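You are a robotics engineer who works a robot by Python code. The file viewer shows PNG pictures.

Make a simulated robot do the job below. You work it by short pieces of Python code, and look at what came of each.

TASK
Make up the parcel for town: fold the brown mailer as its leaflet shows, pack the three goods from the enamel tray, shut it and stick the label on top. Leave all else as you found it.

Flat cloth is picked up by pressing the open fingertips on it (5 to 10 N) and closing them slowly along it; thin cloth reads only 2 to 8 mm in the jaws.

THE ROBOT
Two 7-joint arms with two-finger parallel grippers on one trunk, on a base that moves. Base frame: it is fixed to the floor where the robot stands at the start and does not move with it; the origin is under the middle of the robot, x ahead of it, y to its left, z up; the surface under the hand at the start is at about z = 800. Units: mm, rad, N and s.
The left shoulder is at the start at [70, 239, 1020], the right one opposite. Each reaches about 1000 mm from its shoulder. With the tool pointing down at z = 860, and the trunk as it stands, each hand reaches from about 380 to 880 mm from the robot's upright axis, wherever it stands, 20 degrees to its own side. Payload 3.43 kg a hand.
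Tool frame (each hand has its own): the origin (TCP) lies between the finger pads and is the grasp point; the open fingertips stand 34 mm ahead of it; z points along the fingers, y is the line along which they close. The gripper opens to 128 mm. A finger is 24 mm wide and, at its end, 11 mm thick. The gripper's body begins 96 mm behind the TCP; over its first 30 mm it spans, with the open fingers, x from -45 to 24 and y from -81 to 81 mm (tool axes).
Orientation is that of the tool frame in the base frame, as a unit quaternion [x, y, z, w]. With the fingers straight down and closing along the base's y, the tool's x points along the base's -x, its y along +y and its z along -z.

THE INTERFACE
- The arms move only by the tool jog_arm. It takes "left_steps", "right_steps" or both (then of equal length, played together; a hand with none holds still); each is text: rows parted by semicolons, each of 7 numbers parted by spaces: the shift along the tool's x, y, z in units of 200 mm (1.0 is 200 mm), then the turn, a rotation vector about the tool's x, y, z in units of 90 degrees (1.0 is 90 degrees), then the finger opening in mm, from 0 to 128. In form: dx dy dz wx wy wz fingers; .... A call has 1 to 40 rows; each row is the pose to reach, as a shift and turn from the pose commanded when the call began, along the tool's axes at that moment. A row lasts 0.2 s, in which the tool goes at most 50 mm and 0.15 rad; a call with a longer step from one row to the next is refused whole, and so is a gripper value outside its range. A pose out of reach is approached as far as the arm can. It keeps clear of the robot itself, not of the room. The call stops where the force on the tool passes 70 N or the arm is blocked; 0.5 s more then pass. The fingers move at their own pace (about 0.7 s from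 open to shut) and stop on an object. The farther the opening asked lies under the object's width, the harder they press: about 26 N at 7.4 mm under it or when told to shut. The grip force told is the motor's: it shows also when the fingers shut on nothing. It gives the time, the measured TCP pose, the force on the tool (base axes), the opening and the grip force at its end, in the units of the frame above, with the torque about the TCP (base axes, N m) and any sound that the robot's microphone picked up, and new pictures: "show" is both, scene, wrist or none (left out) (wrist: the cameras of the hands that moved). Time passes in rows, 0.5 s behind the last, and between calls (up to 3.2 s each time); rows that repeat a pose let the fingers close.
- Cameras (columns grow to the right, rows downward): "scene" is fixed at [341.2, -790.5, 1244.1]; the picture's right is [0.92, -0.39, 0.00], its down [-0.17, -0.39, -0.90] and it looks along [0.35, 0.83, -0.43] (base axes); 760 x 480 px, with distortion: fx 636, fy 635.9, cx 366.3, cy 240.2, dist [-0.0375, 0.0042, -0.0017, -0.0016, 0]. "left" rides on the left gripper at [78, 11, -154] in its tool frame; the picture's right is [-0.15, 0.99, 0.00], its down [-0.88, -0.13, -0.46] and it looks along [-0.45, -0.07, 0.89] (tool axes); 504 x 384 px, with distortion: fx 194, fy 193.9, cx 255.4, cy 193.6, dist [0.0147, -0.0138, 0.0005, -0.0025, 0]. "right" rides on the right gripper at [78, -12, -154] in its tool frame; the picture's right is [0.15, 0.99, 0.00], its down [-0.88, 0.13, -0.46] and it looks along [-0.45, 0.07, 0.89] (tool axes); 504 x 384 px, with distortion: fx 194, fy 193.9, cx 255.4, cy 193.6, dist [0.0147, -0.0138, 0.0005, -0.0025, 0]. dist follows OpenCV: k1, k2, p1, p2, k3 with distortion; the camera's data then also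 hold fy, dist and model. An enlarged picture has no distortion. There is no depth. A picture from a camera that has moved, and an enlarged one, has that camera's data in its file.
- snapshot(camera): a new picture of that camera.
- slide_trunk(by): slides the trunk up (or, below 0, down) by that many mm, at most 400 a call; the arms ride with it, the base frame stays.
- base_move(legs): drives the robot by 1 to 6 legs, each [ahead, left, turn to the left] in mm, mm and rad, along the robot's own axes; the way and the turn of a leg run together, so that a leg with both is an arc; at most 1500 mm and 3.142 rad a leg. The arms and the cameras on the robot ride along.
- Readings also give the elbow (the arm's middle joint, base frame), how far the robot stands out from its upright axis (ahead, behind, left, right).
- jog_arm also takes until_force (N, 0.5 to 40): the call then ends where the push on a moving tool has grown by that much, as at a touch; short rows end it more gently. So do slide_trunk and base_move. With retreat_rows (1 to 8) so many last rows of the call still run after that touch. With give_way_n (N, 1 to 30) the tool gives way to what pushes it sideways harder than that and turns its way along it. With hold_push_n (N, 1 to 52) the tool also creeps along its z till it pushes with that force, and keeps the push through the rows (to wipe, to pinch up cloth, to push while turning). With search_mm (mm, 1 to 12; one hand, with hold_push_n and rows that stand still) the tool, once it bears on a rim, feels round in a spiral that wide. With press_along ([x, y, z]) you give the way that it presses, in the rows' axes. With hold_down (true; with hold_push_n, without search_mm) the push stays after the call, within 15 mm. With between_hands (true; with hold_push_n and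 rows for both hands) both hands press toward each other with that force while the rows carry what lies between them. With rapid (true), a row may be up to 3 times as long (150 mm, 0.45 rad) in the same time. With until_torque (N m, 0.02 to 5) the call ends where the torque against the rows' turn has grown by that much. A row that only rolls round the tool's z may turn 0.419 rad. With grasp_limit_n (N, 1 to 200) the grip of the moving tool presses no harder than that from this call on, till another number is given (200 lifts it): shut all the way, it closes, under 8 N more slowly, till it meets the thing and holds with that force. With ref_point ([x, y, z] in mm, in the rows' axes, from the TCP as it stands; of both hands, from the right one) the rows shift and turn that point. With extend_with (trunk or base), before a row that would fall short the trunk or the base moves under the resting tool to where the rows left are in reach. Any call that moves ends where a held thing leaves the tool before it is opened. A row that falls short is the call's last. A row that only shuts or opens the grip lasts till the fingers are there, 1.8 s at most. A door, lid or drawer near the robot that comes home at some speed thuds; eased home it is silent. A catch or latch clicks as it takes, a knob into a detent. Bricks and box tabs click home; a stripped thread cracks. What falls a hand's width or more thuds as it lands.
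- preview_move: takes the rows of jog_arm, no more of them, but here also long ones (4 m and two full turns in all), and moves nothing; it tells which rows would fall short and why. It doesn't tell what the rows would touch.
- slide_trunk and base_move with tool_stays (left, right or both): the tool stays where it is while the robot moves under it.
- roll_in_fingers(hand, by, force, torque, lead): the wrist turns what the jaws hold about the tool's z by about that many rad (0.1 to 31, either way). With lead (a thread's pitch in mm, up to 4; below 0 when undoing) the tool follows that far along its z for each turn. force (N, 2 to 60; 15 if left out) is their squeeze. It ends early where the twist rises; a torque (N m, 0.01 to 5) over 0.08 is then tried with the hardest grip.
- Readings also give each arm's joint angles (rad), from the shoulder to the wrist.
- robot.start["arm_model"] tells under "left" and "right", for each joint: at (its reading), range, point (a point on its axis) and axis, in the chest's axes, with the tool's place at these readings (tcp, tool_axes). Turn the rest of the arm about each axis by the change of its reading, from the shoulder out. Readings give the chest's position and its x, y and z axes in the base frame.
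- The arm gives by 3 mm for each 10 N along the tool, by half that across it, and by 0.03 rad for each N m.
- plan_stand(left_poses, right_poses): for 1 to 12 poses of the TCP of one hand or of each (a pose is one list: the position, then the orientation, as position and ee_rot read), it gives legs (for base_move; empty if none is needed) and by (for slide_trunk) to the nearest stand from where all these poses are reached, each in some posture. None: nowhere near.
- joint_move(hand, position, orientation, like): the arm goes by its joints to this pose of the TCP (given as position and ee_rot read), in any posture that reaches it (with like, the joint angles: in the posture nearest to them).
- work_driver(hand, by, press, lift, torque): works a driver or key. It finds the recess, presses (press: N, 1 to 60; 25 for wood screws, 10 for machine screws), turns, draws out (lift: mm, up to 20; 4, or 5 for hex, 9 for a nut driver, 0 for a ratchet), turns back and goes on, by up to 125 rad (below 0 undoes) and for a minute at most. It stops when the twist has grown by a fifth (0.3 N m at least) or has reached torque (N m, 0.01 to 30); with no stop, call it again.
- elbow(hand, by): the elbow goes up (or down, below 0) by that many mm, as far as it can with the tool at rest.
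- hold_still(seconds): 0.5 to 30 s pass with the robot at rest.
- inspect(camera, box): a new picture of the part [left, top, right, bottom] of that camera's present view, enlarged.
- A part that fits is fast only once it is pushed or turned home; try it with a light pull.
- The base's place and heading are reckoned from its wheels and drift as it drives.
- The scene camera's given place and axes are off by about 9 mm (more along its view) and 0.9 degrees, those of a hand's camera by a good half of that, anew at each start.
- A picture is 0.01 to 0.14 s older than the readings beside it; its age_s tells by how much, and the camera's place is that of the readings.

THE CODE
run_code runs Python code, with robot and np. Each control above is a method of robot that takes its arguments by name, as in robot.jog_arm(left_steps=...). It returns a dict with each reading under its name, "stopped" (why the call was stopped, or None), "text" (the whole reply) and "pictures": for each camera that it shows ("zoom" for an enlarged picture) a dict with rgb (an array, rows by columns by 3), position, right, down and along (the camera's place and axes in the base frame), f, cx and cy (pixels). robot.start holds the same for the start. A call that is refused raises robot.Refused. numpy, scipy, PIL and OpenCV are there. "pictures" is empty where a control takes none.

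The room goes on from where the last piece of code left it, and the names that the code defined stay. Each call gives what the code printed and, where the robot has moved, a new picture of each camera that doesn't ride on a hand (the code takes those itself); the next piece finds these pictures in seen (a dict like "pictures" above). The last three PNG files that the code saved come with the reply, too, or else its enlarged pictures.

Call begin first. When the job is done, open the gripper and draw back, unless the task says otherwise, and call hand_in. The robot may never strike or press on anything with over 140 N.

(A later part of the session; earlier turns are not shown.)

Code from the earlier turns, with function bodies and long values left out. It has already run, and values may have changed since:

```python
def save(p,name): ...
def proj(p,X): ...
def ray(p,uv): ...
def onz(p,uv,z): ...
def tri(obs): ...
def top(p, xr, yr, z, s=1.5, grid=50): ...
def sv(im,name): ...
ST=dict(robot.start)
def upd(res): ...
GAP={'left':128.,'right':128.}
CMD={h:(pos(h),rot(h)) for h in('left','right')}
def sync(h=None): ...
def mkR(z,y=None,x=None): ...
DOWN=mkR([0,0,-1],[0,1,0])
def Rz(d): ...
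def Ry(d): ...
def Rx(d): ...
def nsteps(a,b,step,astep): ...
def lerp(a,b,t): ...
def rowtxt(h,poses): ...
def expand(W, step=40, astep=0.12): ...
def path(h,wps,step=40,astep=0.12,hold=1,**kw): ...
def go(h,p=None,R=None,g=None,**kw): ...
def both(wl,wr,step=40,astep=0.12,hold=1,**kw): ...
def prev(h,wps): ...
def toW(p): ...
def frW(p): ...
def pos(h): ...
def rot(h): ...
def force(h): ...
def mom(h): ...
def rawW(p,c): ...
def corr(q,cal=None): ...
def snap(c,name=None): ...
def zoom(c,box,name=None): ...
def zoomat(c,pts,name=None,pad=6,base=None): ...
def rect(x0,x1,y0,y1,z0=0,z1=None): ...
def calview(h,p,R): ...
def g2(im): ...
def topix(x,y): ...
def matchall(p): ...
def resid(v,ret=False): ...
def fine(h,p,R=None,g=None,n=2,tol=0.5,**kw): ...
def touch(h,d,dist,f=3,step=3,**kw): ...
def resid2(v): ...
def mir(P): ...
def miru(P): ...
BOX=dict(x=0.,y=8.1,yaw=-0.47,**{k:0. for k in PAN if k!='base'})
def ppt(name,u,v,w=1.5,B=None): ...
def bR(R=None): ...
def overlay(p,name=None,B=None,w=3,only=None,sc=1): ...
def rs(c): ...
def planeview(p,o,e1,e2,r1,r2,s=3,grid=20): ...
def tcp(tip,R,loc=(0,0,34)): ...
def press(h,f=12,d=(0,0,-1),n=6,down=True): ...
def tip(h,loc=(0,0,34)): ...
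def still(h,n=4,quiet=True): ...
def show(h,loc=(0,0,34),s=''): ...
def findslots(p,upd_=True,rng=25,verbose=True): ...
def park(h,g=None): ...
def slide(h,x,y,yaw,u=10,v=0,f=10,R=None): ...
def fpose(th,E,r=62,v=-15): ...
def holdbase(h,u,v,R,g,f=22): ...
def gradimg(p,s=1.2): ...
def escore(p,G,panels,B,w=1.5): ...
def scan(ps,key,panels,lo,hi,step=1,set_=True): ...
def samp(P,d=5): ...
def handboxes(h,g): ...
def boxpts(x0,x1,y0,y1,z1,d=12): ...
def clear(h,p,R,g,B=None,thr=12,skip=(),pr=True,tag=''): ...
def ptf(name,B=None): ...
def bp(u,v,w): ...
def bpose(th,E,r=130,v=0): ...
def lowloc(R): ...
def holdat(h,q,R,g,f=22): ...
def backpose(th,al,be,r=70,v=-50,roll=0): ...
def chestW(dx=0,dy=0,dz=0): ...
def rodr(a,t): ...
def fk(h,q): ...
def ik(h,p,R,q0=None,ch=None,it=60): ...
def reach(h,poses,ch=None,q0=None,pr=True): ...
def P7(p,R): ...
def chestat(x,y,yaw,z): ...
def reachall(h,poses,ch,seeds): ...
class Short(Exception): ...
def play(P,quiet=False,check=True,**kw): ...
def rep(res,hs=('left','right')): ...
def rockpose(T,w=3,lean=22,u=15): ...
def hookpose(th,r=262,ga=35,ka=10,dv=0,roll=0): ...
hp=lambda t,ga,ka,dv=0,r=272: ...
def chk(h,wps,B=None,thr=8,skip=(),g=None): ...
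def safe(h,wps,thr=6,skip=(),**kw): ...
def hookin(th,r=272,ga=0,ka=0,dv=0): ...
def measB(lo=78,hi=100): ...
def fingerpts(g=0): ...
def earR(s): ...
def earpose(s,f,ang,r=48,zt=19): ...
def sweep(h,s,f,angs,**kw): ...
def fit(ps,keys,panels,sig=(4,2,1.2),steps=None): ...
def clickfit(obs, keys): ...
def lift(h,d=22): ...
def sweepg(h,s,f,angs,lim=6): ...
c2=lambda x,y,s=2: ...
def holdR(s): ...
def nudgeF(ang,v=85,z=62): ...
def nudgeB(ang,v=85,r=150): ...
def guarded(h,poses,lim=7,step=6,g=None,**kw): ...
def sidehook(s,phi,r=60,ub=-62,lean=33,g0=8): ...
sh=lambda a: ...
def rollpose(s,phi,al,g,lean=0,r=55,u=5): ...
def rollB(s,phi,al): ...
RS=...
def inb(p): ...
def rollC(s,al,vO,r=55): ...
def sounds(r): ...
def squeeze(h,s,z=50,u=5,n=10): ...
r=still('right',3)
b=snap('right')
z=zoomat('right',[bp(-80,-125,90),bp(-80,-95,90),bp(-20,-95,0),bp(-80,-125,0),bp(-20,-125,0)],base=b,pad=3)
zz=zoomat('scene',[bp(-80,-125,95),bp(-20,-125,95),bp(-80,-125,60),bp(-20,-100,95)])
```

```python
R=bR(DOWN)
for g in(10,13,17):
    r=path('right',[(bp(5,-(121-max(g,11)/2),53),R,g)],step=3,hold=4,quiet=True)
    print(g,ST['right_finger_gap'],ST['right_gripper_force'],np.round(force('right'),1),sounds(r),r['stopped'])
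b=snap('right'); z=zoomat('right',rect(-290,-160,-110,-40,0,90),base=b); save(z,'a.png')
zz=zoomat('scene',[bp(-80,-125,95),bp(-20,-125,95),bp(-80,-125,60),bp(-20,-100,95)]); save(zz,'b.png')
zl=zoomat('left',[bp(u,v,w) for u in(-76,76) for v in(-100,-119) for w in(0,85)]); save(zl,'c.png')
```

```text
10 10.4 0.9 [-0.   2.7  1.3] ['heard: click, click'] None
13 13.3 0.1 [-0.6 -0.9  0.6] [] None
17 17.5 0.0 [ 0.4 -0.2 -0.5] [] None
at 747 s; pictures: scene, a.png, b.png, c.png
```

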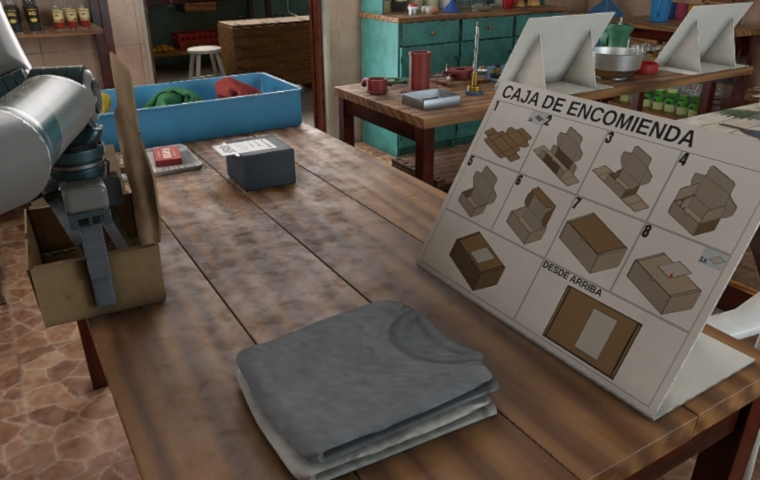

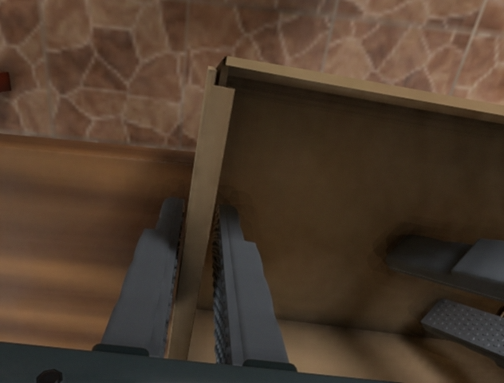

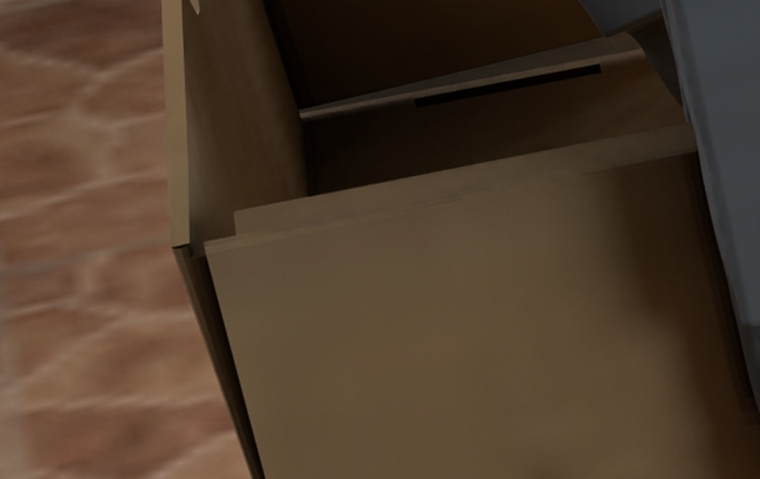

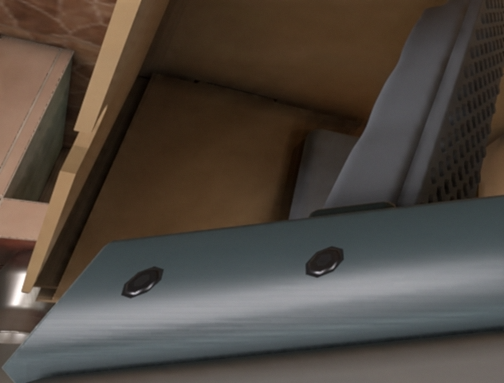

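```python
BOX.update(sR=90,tR=90,iR=90,eFR=90,eBR=90,F=87.5)
go('right',None,None,36,hold=2,quiet=True)
path('right',[(bp(5,-115,150),R,36),(bp(-20,-200,190),R,50)],step=20,quiet=True)
lift('left'); p=pos('left')
safe('left',[(p+[-10,0,40],None,None),(p+[-25,0,130],None,None),(bp(-30,215,230),bR(Rx(-15)*Rz(20)*DOWN),72)],thr=3)
safe('right',[(bp(0,-20,200),bR(Ry(-5)*DOWN),128)],hold=3)
b=snap('right'); z=zoomat('right',[bp(u,v,w) for u in(-80,80) for v in(-125,150) for w in(0,85)],base=b); overlay(z,'a.png',w=1.5,sc=2)
zz=zoomat('scene',rect(-300,-110,-120,220,0,200)); overlay(zz,'b.png',w=1.5,sc=1.5)
```

```text
chk left 21 {}
chk right 10 {}
at 759 s; pictures: scene, a.png, b.png
```

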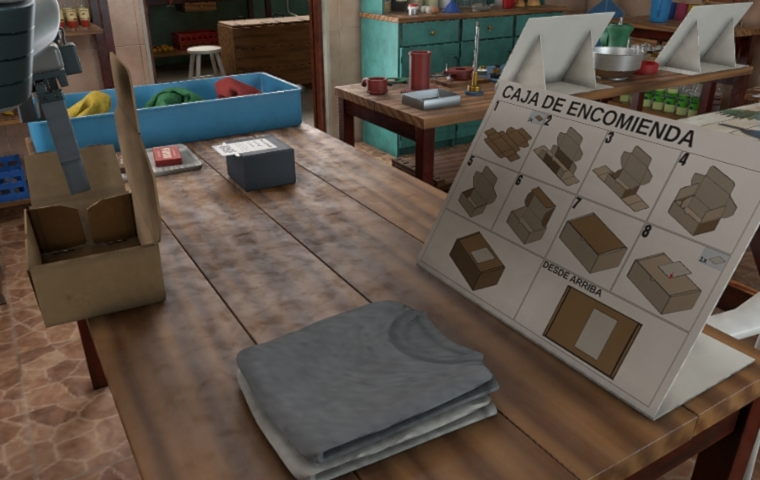

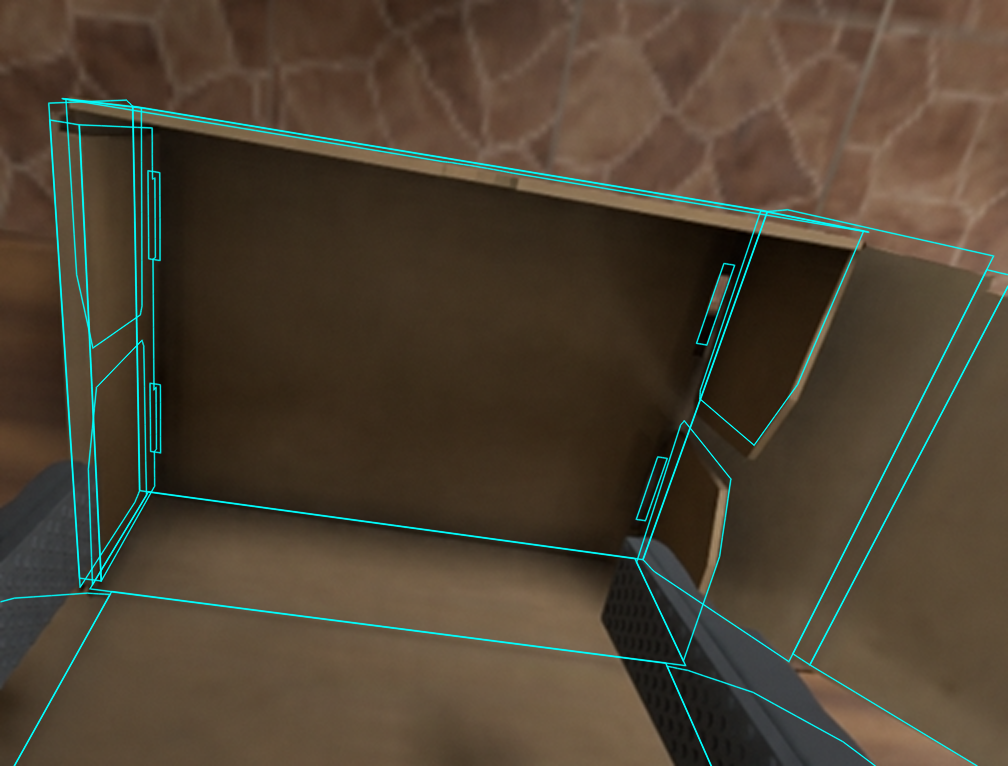

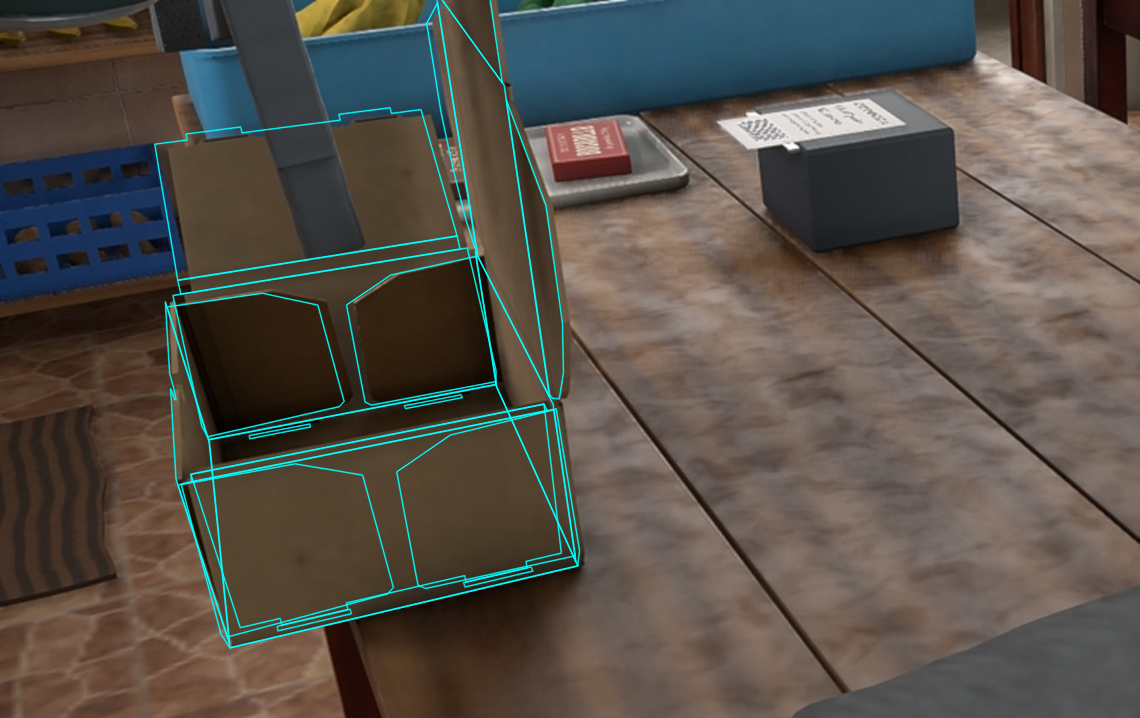

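```python
BOX.update(x=-194,yaw=-3.9,sL=52)
overlay(z,'a.png',w=1.5,sc=2)
RH=holdR(1); qH=bp(20,-44,3); pH=tcp(qH,RH,lowloc(RH))
safe('right',[(pH+[-25,-5,140],RH,50),(pH+[-8,0,45],RH,50),(pH+[0,0,20],RH,50)],thr=4)
holdat('right',qH,RH,50,32)
p,R,g=rollpose(1,*RS[0])
sync('left'); p0=pos('left')
safe('left',[(p+[-20,70,130],bR(Rx(-30)*DOWN),72),(p+[0,45,20],R,72),(p+[0,20,-8],R,72)])
fine('left',p,R)
ok=guarded('left',[rollpose(1,*x) for x in RS[1:8]],lim=7)
zz=zoomat('scene',rect(-300,-110,0,220,0,200)); overlay(zz,'b.png',rollB(1,90,60),w=1.5,sc=1.5)
overlay(snap('left'),'c.png',rollB(1,90,60),w=1.5,sc=2)
```

```text
chk right 16 {}
R p=[-179.3  -22.7   39.3] F=[-6.3 -4.  32.9] M=[-0.13  0.01 -0.08] gap=49.6 gf=0.1 
chk left 16 {}
[[0.5, 0.3, -0.4], [0.1, 0.6, 0.7], [1.1, 0.7, -0.9], [-0.4, 1.0, -0.8], [0.2, 1.1, -0.5], [-0.6, 2.8, -0.1], [0.6, 2.0, 0.4]]
at 784 s; pictures: scene, a.png, b.png, c.png
```

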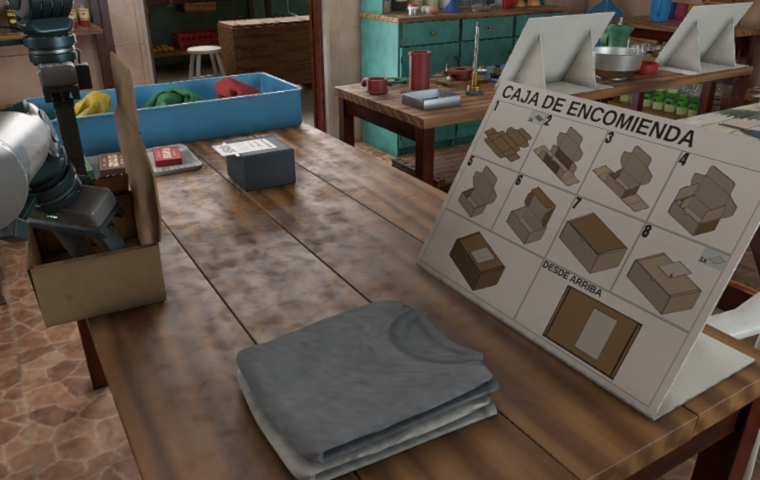

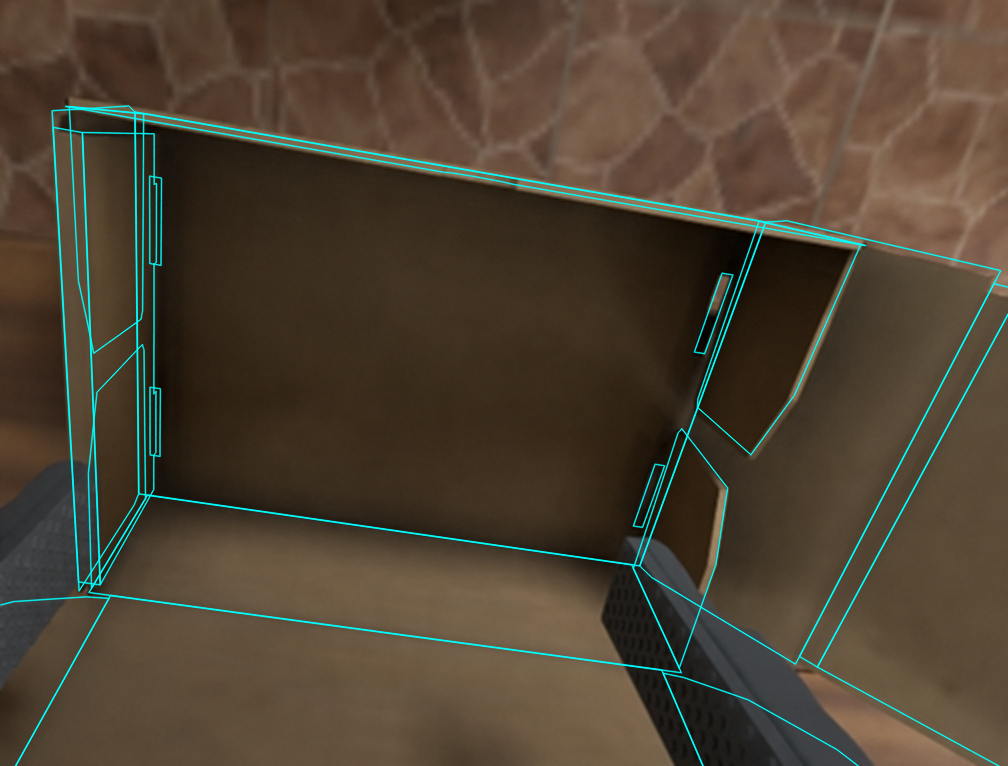

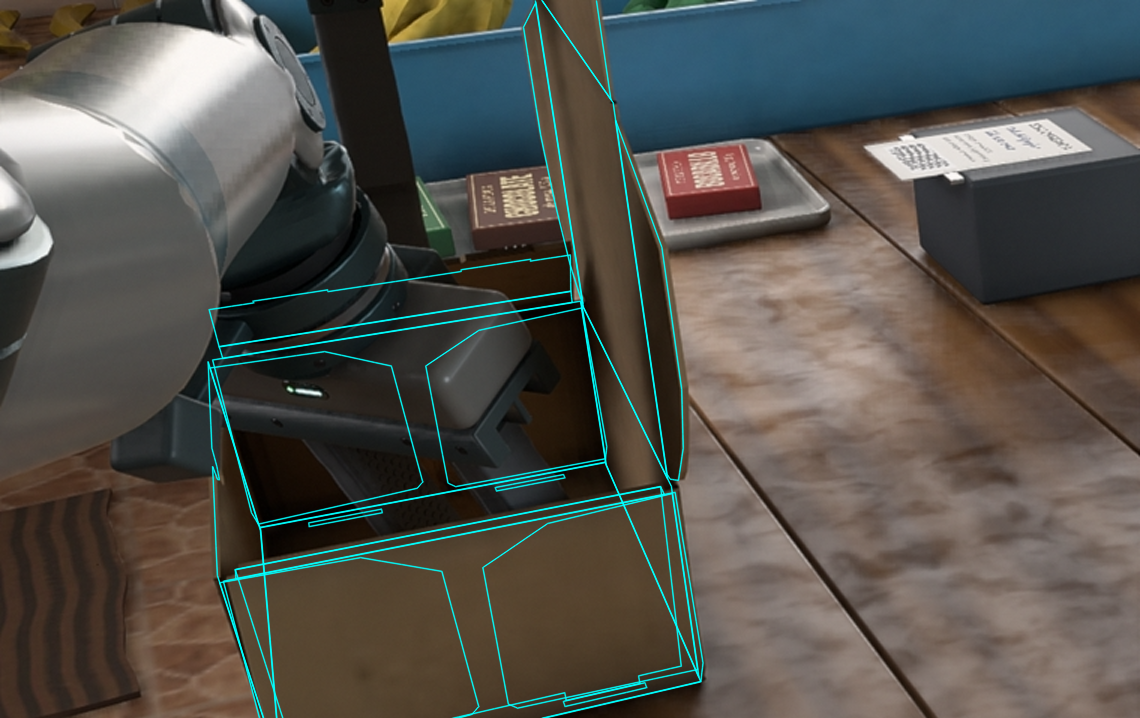

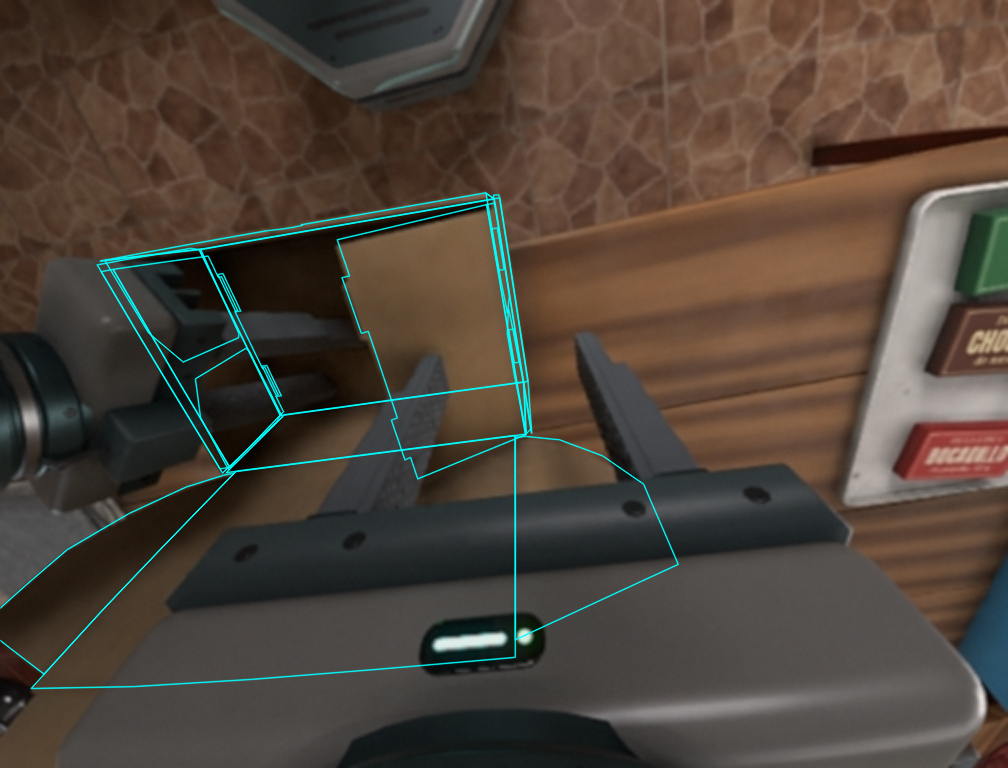

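```python
ok=guarded('left',[rollpose(1,*x) for x in RS[8:10]]+[rollpose(1,90,100,72),rollC(1,112,131),rollC(1,125,128)],lim=7)
z=zoomat('left',[bp(u,v,w) for u in(-80,80) for v in(20,140) for w in(0,90)]); overlay(z,'a.png',rollB(1,90,125),w=1.5,sc=2)
if ok: ok=guarded('left',[rollC(1,*x) for x in((132,126,56),(139,124.5,58),(146,123.5,60),(152,123,63),(158,122.5,66),(162,122,68))],lim=8)
rep(still('left',3),['right','left']); print(inb(pos('left')))
z=zoomat('left',[bp(u,v,w) for u in(-80,80) for v in(20,140) for w in(0,90)]); overlay(z,'b.png',rollB(1,90,162),w=1.5,sc=2)
```

```text
[[0.1, 0.7, 2.5], [0.5, 1.3, 1.6], [0.3, 1.6, 1.2], [0.7, -1.0, 0.7], [-0.1, -0.8, 2.0]]
[[-0.3, -0.3, 2.9], [-0.6, -0.1, 1.9], [-1.0, -1.8, 2.2], [-0.5, -1.3, 1.7], [-1.3, -0.3, -0.4], [-0.2, 1.0, 2.8]]
R p=[-179.   -22.5   39.3] F=[-2.7 -2.7 32.7] M=[-0.08 -0.03  0.02] gap=49.6 gf=0.1 L p=[-182.1  129.5   58.3] F=[0.2 0.5 1.9] M=[ 0.03 -0.01  0.02] gap=33.9 gf=1.7 
[  4.831 103.565  58.3  ]
at 796 s; pictures: scene, a.png, b.png
```

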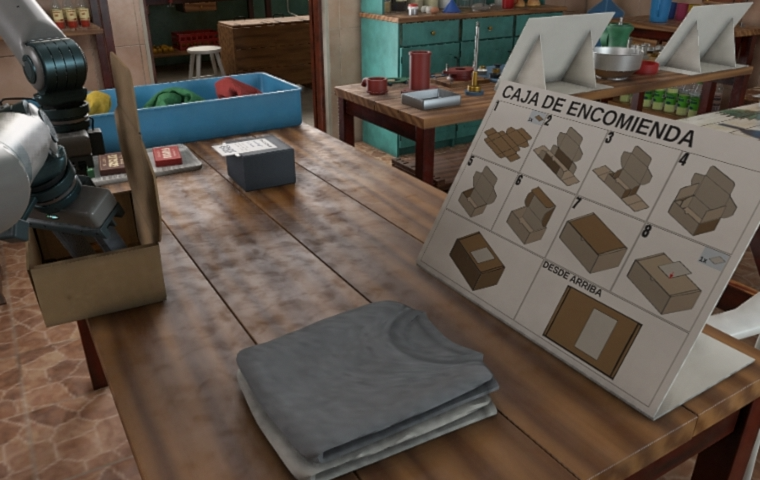

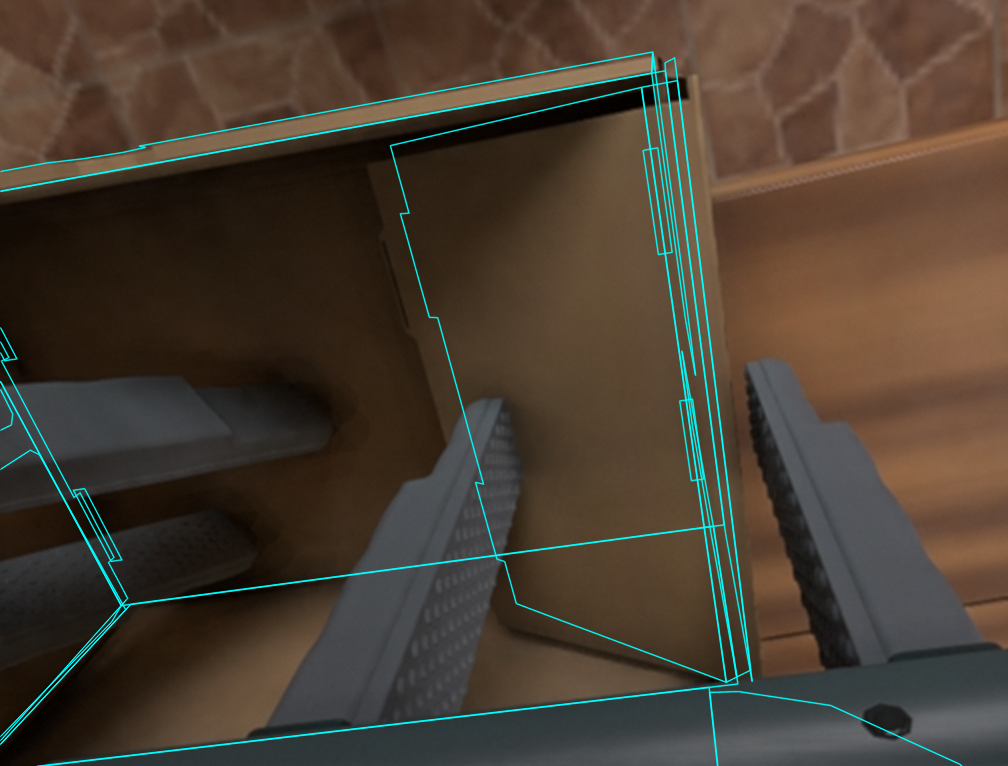

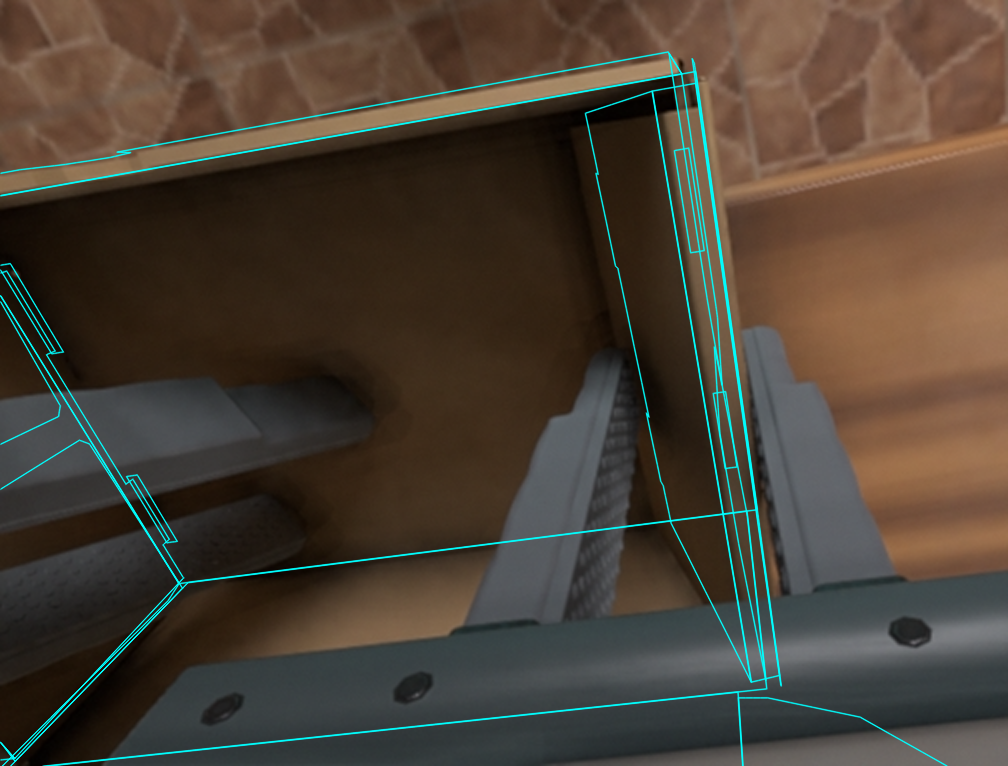

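```python
sync('left')
squeeze('left',1,z=54,n=12)
R=bR(DOWN)
if ST['left_finger_gap']<11.5:
  for g in(10,13,17):
    r=path('left',[(bp(5,(121-max(g,11)/2),54),R,g)],step=3,hold=4,quiet=True)
    print(g,ST['left_finger_gap'],ST['left_gripper_force'],np.round(force('left'),1),sounds(r),r['stopped'])
z=zoomat('left',[bp(u,v,w) for u in(-80,80) for v in(20,140) for w in(0,90)]); save(z,'b.png')
```

```text
L p=[-181.   131.9   55. ] F=[-0.3 -0.6  0.9] M=[-0.05 -0.04  0.  ] gap=33.4 gf=2.4  | stopped in row 3 (left hand): the held thing left the tool; the commanded pose is now the measured one
Traceback (most recent call last):
  File "code85", line 3, in <module>
    squeeze('left',1,z=54,n=12)
    ~~~~~~~^^^^^^^^^^^^^^^^^^^^
  File "code79", line 8, in squeeze
    r=path(h,[(bp(u,v,z),R,gc)],step=3,hold=3,quiet=True,grasp_limit_n=200)
  File "code5", line 71, in path
    return play(P,**kw)
  File "code40", line 19, in play
    rep(res,list(P)); raise Short('stopped or off: '+str(res['stopped']))
                      ^^^^^^^^^^^^^^^^^^^^^^^^^^^^^^^^^^^^^^^^^^^^^^^^^^^
Short: stopped or off: stopped in row 3 (left hand): the held thing left the tool; the commanded pose is now the measured one
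at 797 s; pictures: scene
```

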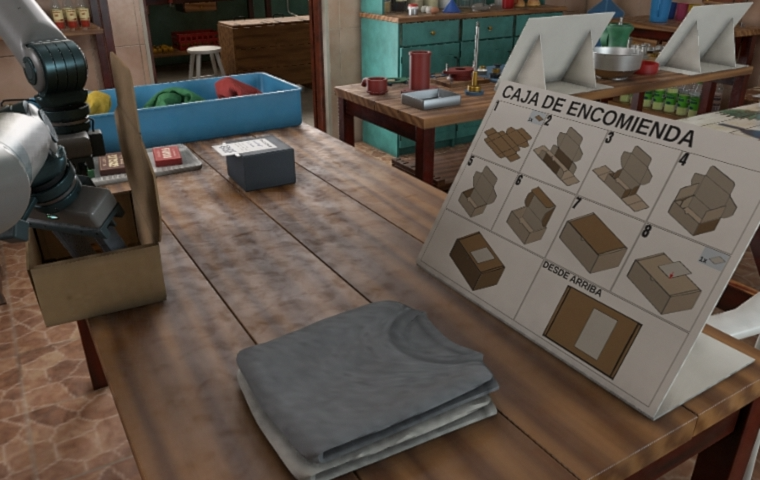

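```python
def squeeze(h,s,z=54,u=5,n=10):
    R=bR(DOWN); gc=GAP[h]
    for i in range(n):
        g=ST[h+'_finger_gap']; gc=max(0,gc-3.2)
        v=s*(121-max(10.8,g-2.5)/2)
        r=path(h,[(bp(u,v,z),R,gc)],step=3,hold=3,quiet=True,grasp_limit_n=200)
        g2=ST[h+'_finger_gap']; print(i,'cmd',round(gc,1),'gap',g2,'gf',ST[h+'_gripper_force'],'F',np.round(force(h),1),'at',np.round(inb(pos(h)),1),sounds(r))
        if g2<10 or gc==0: break
sync('left'); GAP['left']=29.9
squeeze('left',1,z=54,n=12)
if ST['left_finger_gap']<11.5:
  for g in(10.5,14,18):
    r=path('left',[(bp(5,(121-max(g,11)/2),54),R,g)],step=3,hold=4,quiet=True)
    print(g,ST['left_finger_gap'],ST['left_gripper_force'],np.round(force('left'),1),sounds(r),r['stopped'])
z=zoomat('left',[bp(u,v,w) for u in(-80,80) for v in(20,140) for w in(0,90)]); save(z,'b.png')
```

```text
0 cmd 26.7 gap 28.6 gf 4.7 F [-0.1  2.5  2. ] at [  5.2 105.9  57.5] []
1 cmd 23.5 gap 26.3 gf 10.2 F [1.2 0.7 2.5] at [  5.2 107.5  57.6] []
2 cmd 20.3 gap 24.4 gf 14.3 F [ 0.2 -1.1  5.2] at [  5.6 107.5  57.2] []
3 cmd 17.1 gap 22.7 gf 22.5 F [ 0.4 -0.3  5.4] at [  5.7 108.   57.3] []
4 cmd 13.9 gap 19.9 gf 20.1 F [ 3.2 -0.4  4.9] at [  4.6 111.6  57.2] []
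5 cmd 10.7 gap 19.2 gf 23.5 F [-0.6  0.3  5.5] at [  4.6 111.8  57.2] []
6 cmd 7.5 gap 18.2 gf 21.4 F [-1.8 -1.2  6.6] at [  5.3 111.2  58.4] []
7 cmd 4.3 gap 16.6 gf 17.7 F [-0.1 -1.5  4.4] at [  5.7 110.9  58.5] []
8 cmd 1.1 gap 8.6 gf 23.3 F [0.6 3.8 4.3] at [  6.  115.4  58. ] []
L p=[-180.   155.1   62.6] F=[-5.9 23.3 22.5] M=[ 2.31  0.06 -0.19] gap=54.6 gf=25.7 
Traceback (most recent call last):
  File "code86", line 14, in <module>
    r=path('left',[(bp(5,(121-max(g,11)/2),54),R,g)],step=3,hold=4,quiet=True)
  File "code5", line 71, in path
    return play(P,**kw)
  File "code40", line 19, in play
    rep(res,list(P)); raise Short('stopped or off: '+str(res['stopped']))
                      ^^^^^^^^^^^^^^^^^^^^^^^^^^^^^^^^^^^^^^^^^^^^^^^^^^^
Short: stopped or off: None
at 809 s; pictures: scene
```

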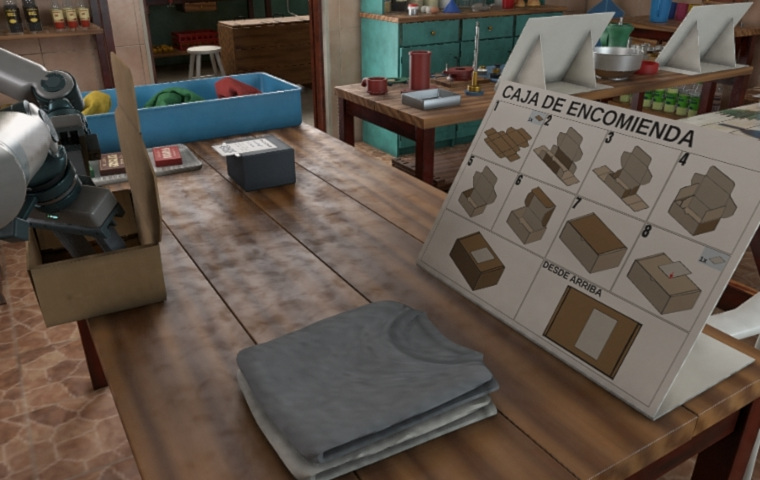

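```python
print(rot('left').as_matrix(), inb(pos('left')), force('right'), mom('right'), inb(pos('right')))
b=snap('left'); overlay(b,'a.png',rollB(1,90,180),w=1.5,sc=2)
b=snap('right'); overlay(b,'b.png',rollB(1,90,180),w=1.5,sc=2)
zz=zoomat('scene',rect(-300,-110,-100,220,0,150)); overlay(zz,'c.png',rollB(1,90,180),w=1.5,sc=1.5)
```

```text
[[-0.998  0.04  -0.051]
 [ 0.065  0.628 -0.775]
 [ 0.001 -0.777 -0.63 ]] [  5.244 129.211  62.6  ] [-3.06  -7.028 32.9  ] [-0.089  0.013  0.01 ] [ 18.475 -48.073  39.3  ]
at 809 s; pictures: a.png, b.png, c.png
```

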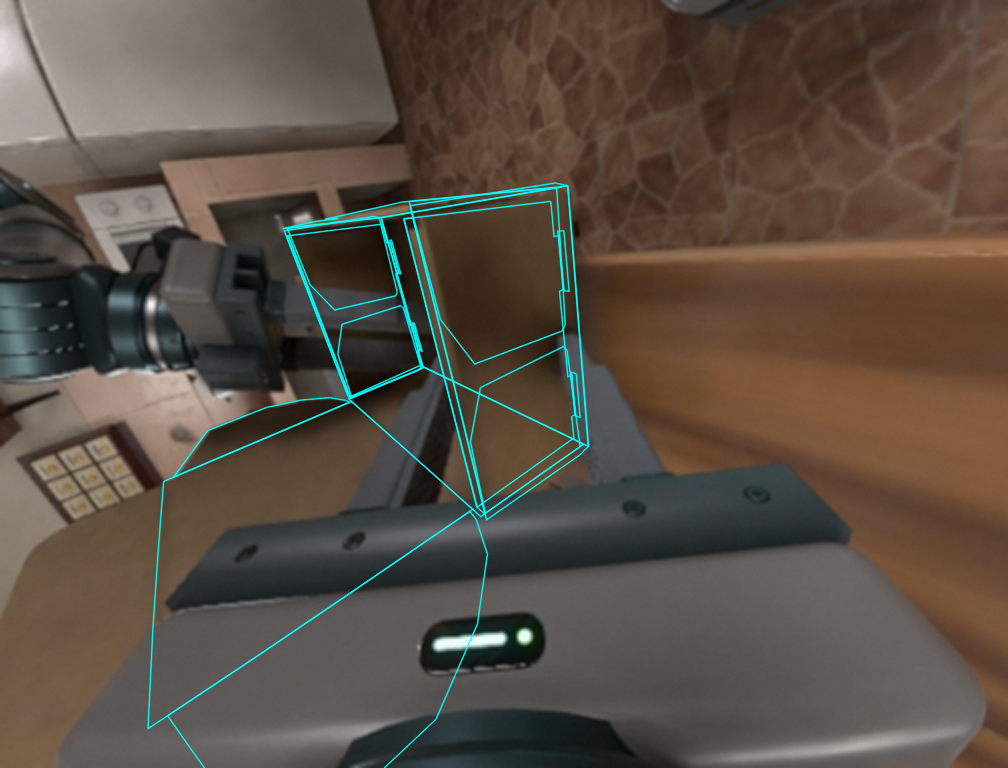

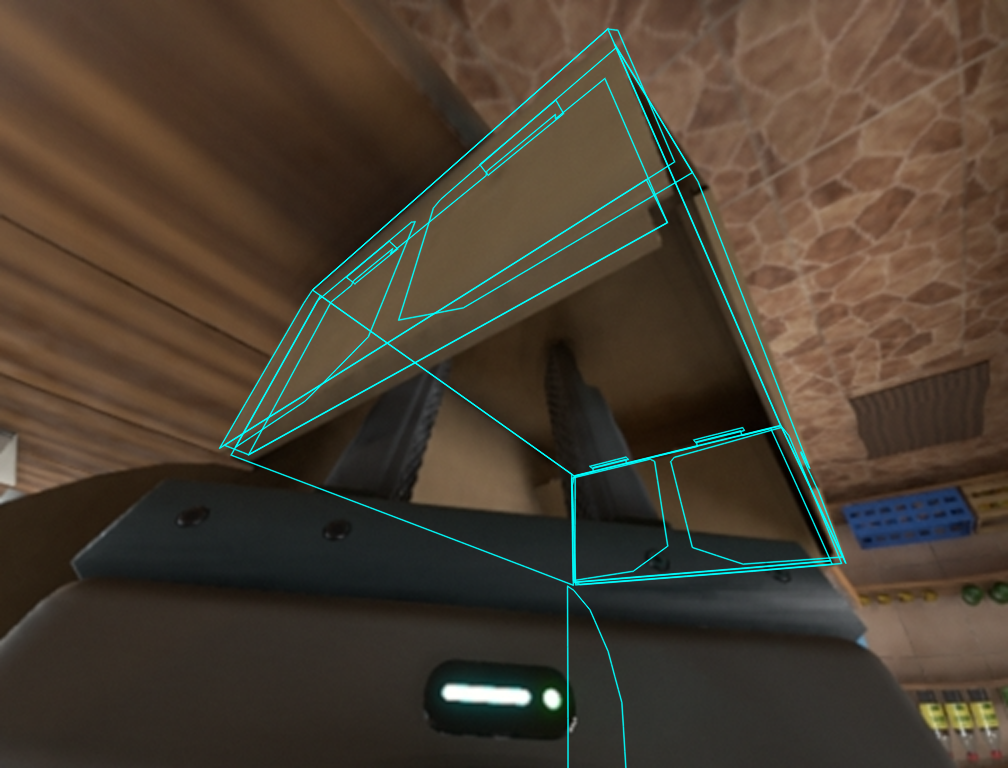

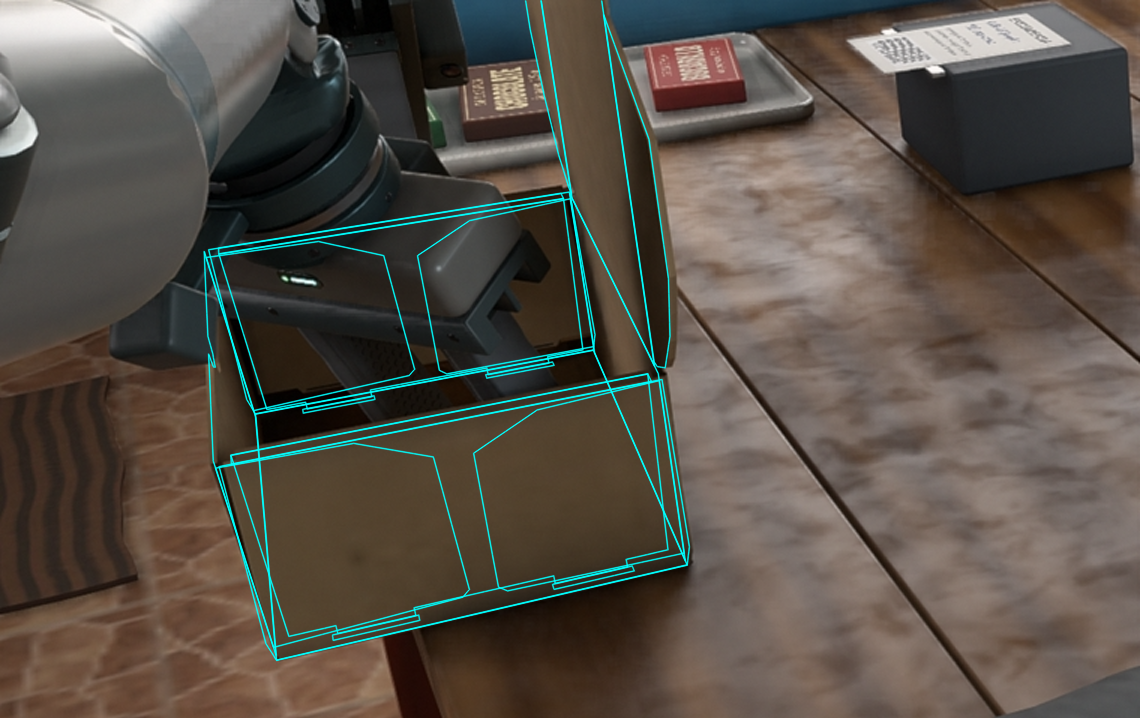

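```python
Rbad=R
CMD['left']=(bp(5,115.5,57),Rbad)
def straddle(lam,zB=21,vO=122,A=(109.5,86)):
    l=np.radians(lam); Rr=bR(Rx(-lam)*DOWN); g=(vO-A[0])*np.cos(l)+(A[1]-zB)*np.sin(l)
    return tcp(bp(5,vO,zB),Rr,(0,g/2,34)),Rr,float(g)
p,Rr,g=straddle(51); print(inb(p),g)
r=play(expand({'left':[(p,Rr,g),(p,Rr,g),(p,Rr,g)]},5),check=False); sync('left')
for lam in(46,40,34,28,22,16,10,5):
    r=path('left',[straddle(lam)],step=5,astep=0.05,hold=2,quiet=True,until_force=15)
    print(lam,ST['left_finger_gap'],ST['left_gripper_force'],np.round(force('left'),1),sounds(r),r['stopped'])
    if r['stopped']: break
z=zoomat('left',[bp(u,v,w) for u in(-80,80) for v in(20,140) for w in(0,90)]); save(z,'b.png')
zz=zoomat('scene',rect(-300,-110,-100,220,0,150)); overlay(zz,'c.png',rollB(1,90,180),w=1.5,sc=1.5)
```

```text
[  5.    130.053  65.082] 58.38099238282608
L p=[-181.   157.2   64.1] F=[ 0.7  0.2 -0.2] M=[ 0.02 -0.    0.  ] gap=58.4 gf=0.0 
46 55.3 0.1 [ 0.4  0.5 -1.4] [] None
40 51.5 0.1 [-0.2  0.   0.3] [] None
34 46.7 0.1 [ 0.2  0.8 -0.7] [] None
28 41.4 0.1 [-0.1  0.5 -0.2] [] None
22 35.5 0.1 [0.2 0.4 0.8] [] None
16 29.5 0.6 [ 1.2 -0.4 -0.3] [] None
10 19.4 14.4 [-0.7  0.1  0.9] [] stopped in row 5 (left hand): the held thing left the tool; the commanded pose is now the measured one
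at 820 s; pictures: scene, b.png, c.png
```

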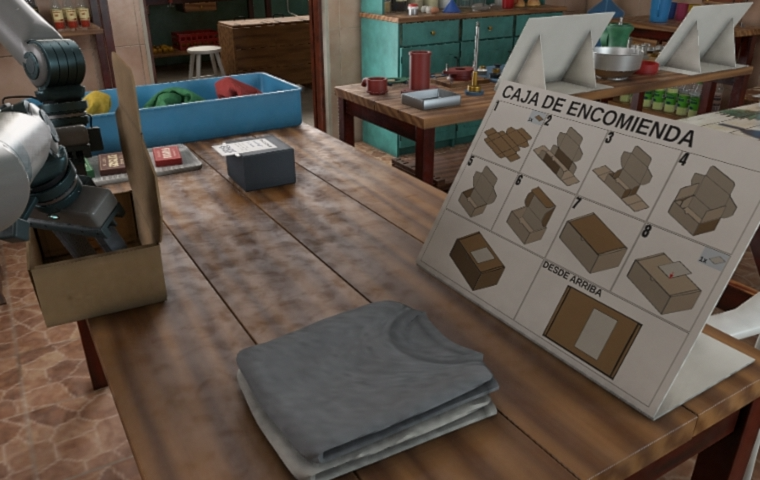

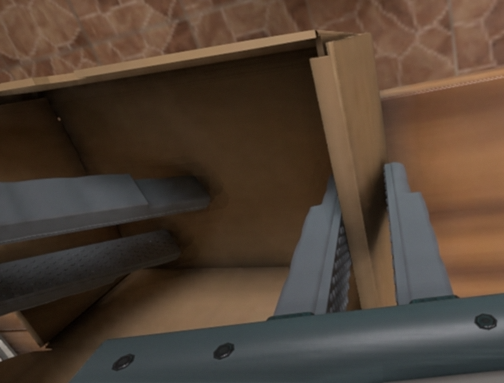

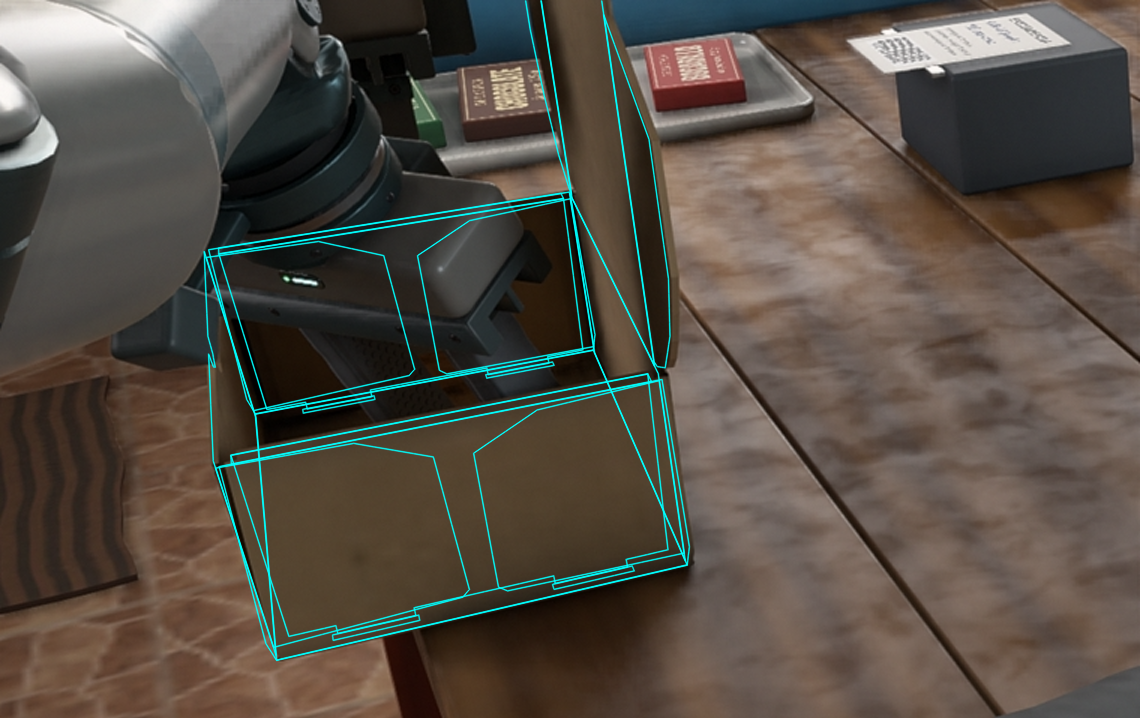

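```python
sync('left'); Rv=bR(DOWN)
r=path('left',[(None,None,28)],hold=3,quiet=True); print(sounds(r),ST['left_finger_gap'],ST['left_gripper_force'])
r=path('left',[(bp(5,113,55),Rv,28)],step=3,astep=0.04,hold=3,quiet=True,until_force=10); print(sounds(r),r['stopped'],ST['left_finger_gap'],ST['left_gripper_force'],force('left'),inb(pos('left')))
z=zoomat('left',[bp(u,v,w) for u in(-80,20) for v in(80,140) for w in(0,90)]); save(z,'a.png')
b=snap('right'); z=zoomat('right',[bp(u,v,w) for u in(-76,76) for v in(100,119) for w in(0,90)],base=b); overlay(z,'b.png',rollB(1,90,180),w=1.5,sc=2); save(z,'c.png')
```

```text
[] 28.7 0.0
[] None 28.7 0.2 [0.227 0.169 0.8  ] [  5.46  112.844  55.3  ]
at 823 s; pictures: scene, a.png, b.png, c.png
```

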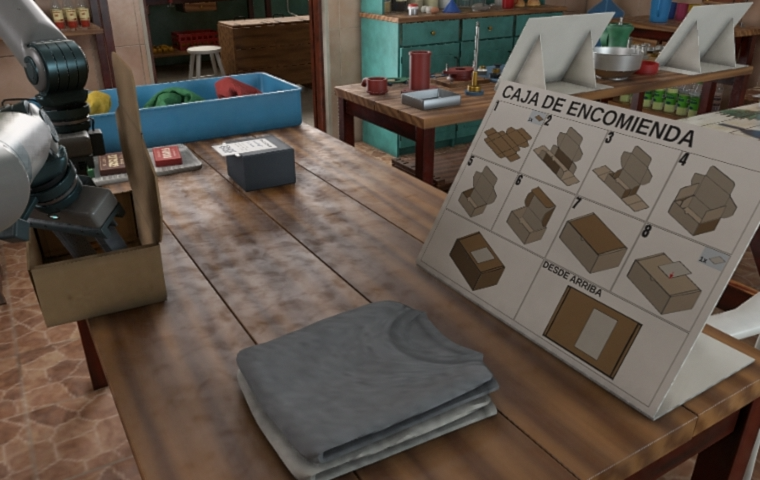

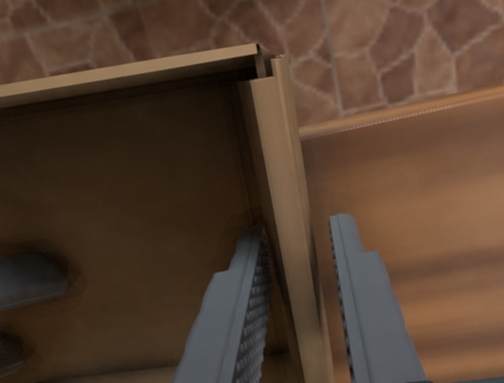

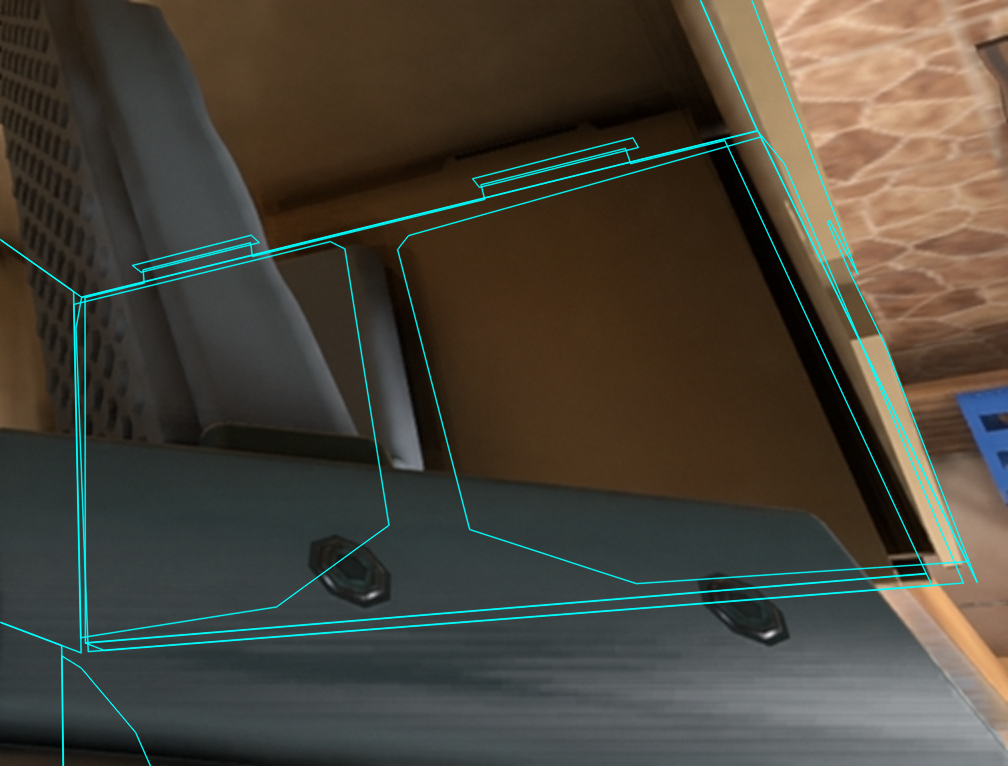

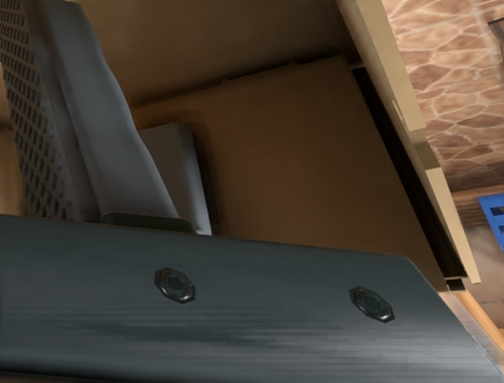

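```python
sync('left'); GAP['left']=25
squeeze('left',1,z=52,n=12)
def ease(h,s,z=52):
    for g in(10.5,14,18):
        r=path(h,[(bp(5,s*(121-max(g,11)/2),z),bR(DOWN),g)],step=3,hold=4,quiet=True)
        print(g,ST[h+'_finger_gap'],ST[h+'_gripper_force'],np.round(force(h),1),sounds(r),r['stopped'])
if ST['left_finger_gap']<11.5: ease('left',1)
b=snap('right'); z=zoomat('right',[bp(u,v,w) for u in(-76,76) for v in(100,119) for w in(0,90)],base=b); overlay(z,'b.png',rollB(1,90,180),w=1.5,sc=2)
z=zoomat('left',[bp(u,v,w) for u in(-80,20) for v in(80,140) for w in(0,90)]); save(z,'a.png')
```

```text
0 cmd 21.8 gap 21.8 gf 0.8 F [0.5 0.6 0.1] at [  3.8 108.7  49.7] []
1 cmd 18.6 gap 19.4 gf 3.8 F [-0.3 -2.8 -0.4] at [  3.3 110.8  51.2] []
2 cmd 15.4 gap 16.3 gf 5.0 F [-0.2 -2.6  0.8] at [  4.6 111.1  51.6] []
3 cmd 12.2 gap 13.9 gf 6.6 F [ 0.6 -4.1 -0.5] at [  3.6 113.9  51.8] []
4 cmd 9.0 gap 10.4 gf 6.9 F [-0.2 -3.8 -0.1] at [  5.8 115.5  52. ] []
5 cmd 5.8 gap 9.1 gf 11.3 F [-2.  -3.3 -0.3] at [  3.4 114.8  52.5] []
10.5 10.7 1.4 [-0.8 -2.7 -0.5] [] None
14 13.9 0.1 [-0.7 -1.  -0.2] [] None
18 18.0 0.0 [ 0.8  0.4 -0.3] [] None
at 832 s; pictures: scene, b.png, a.png
```

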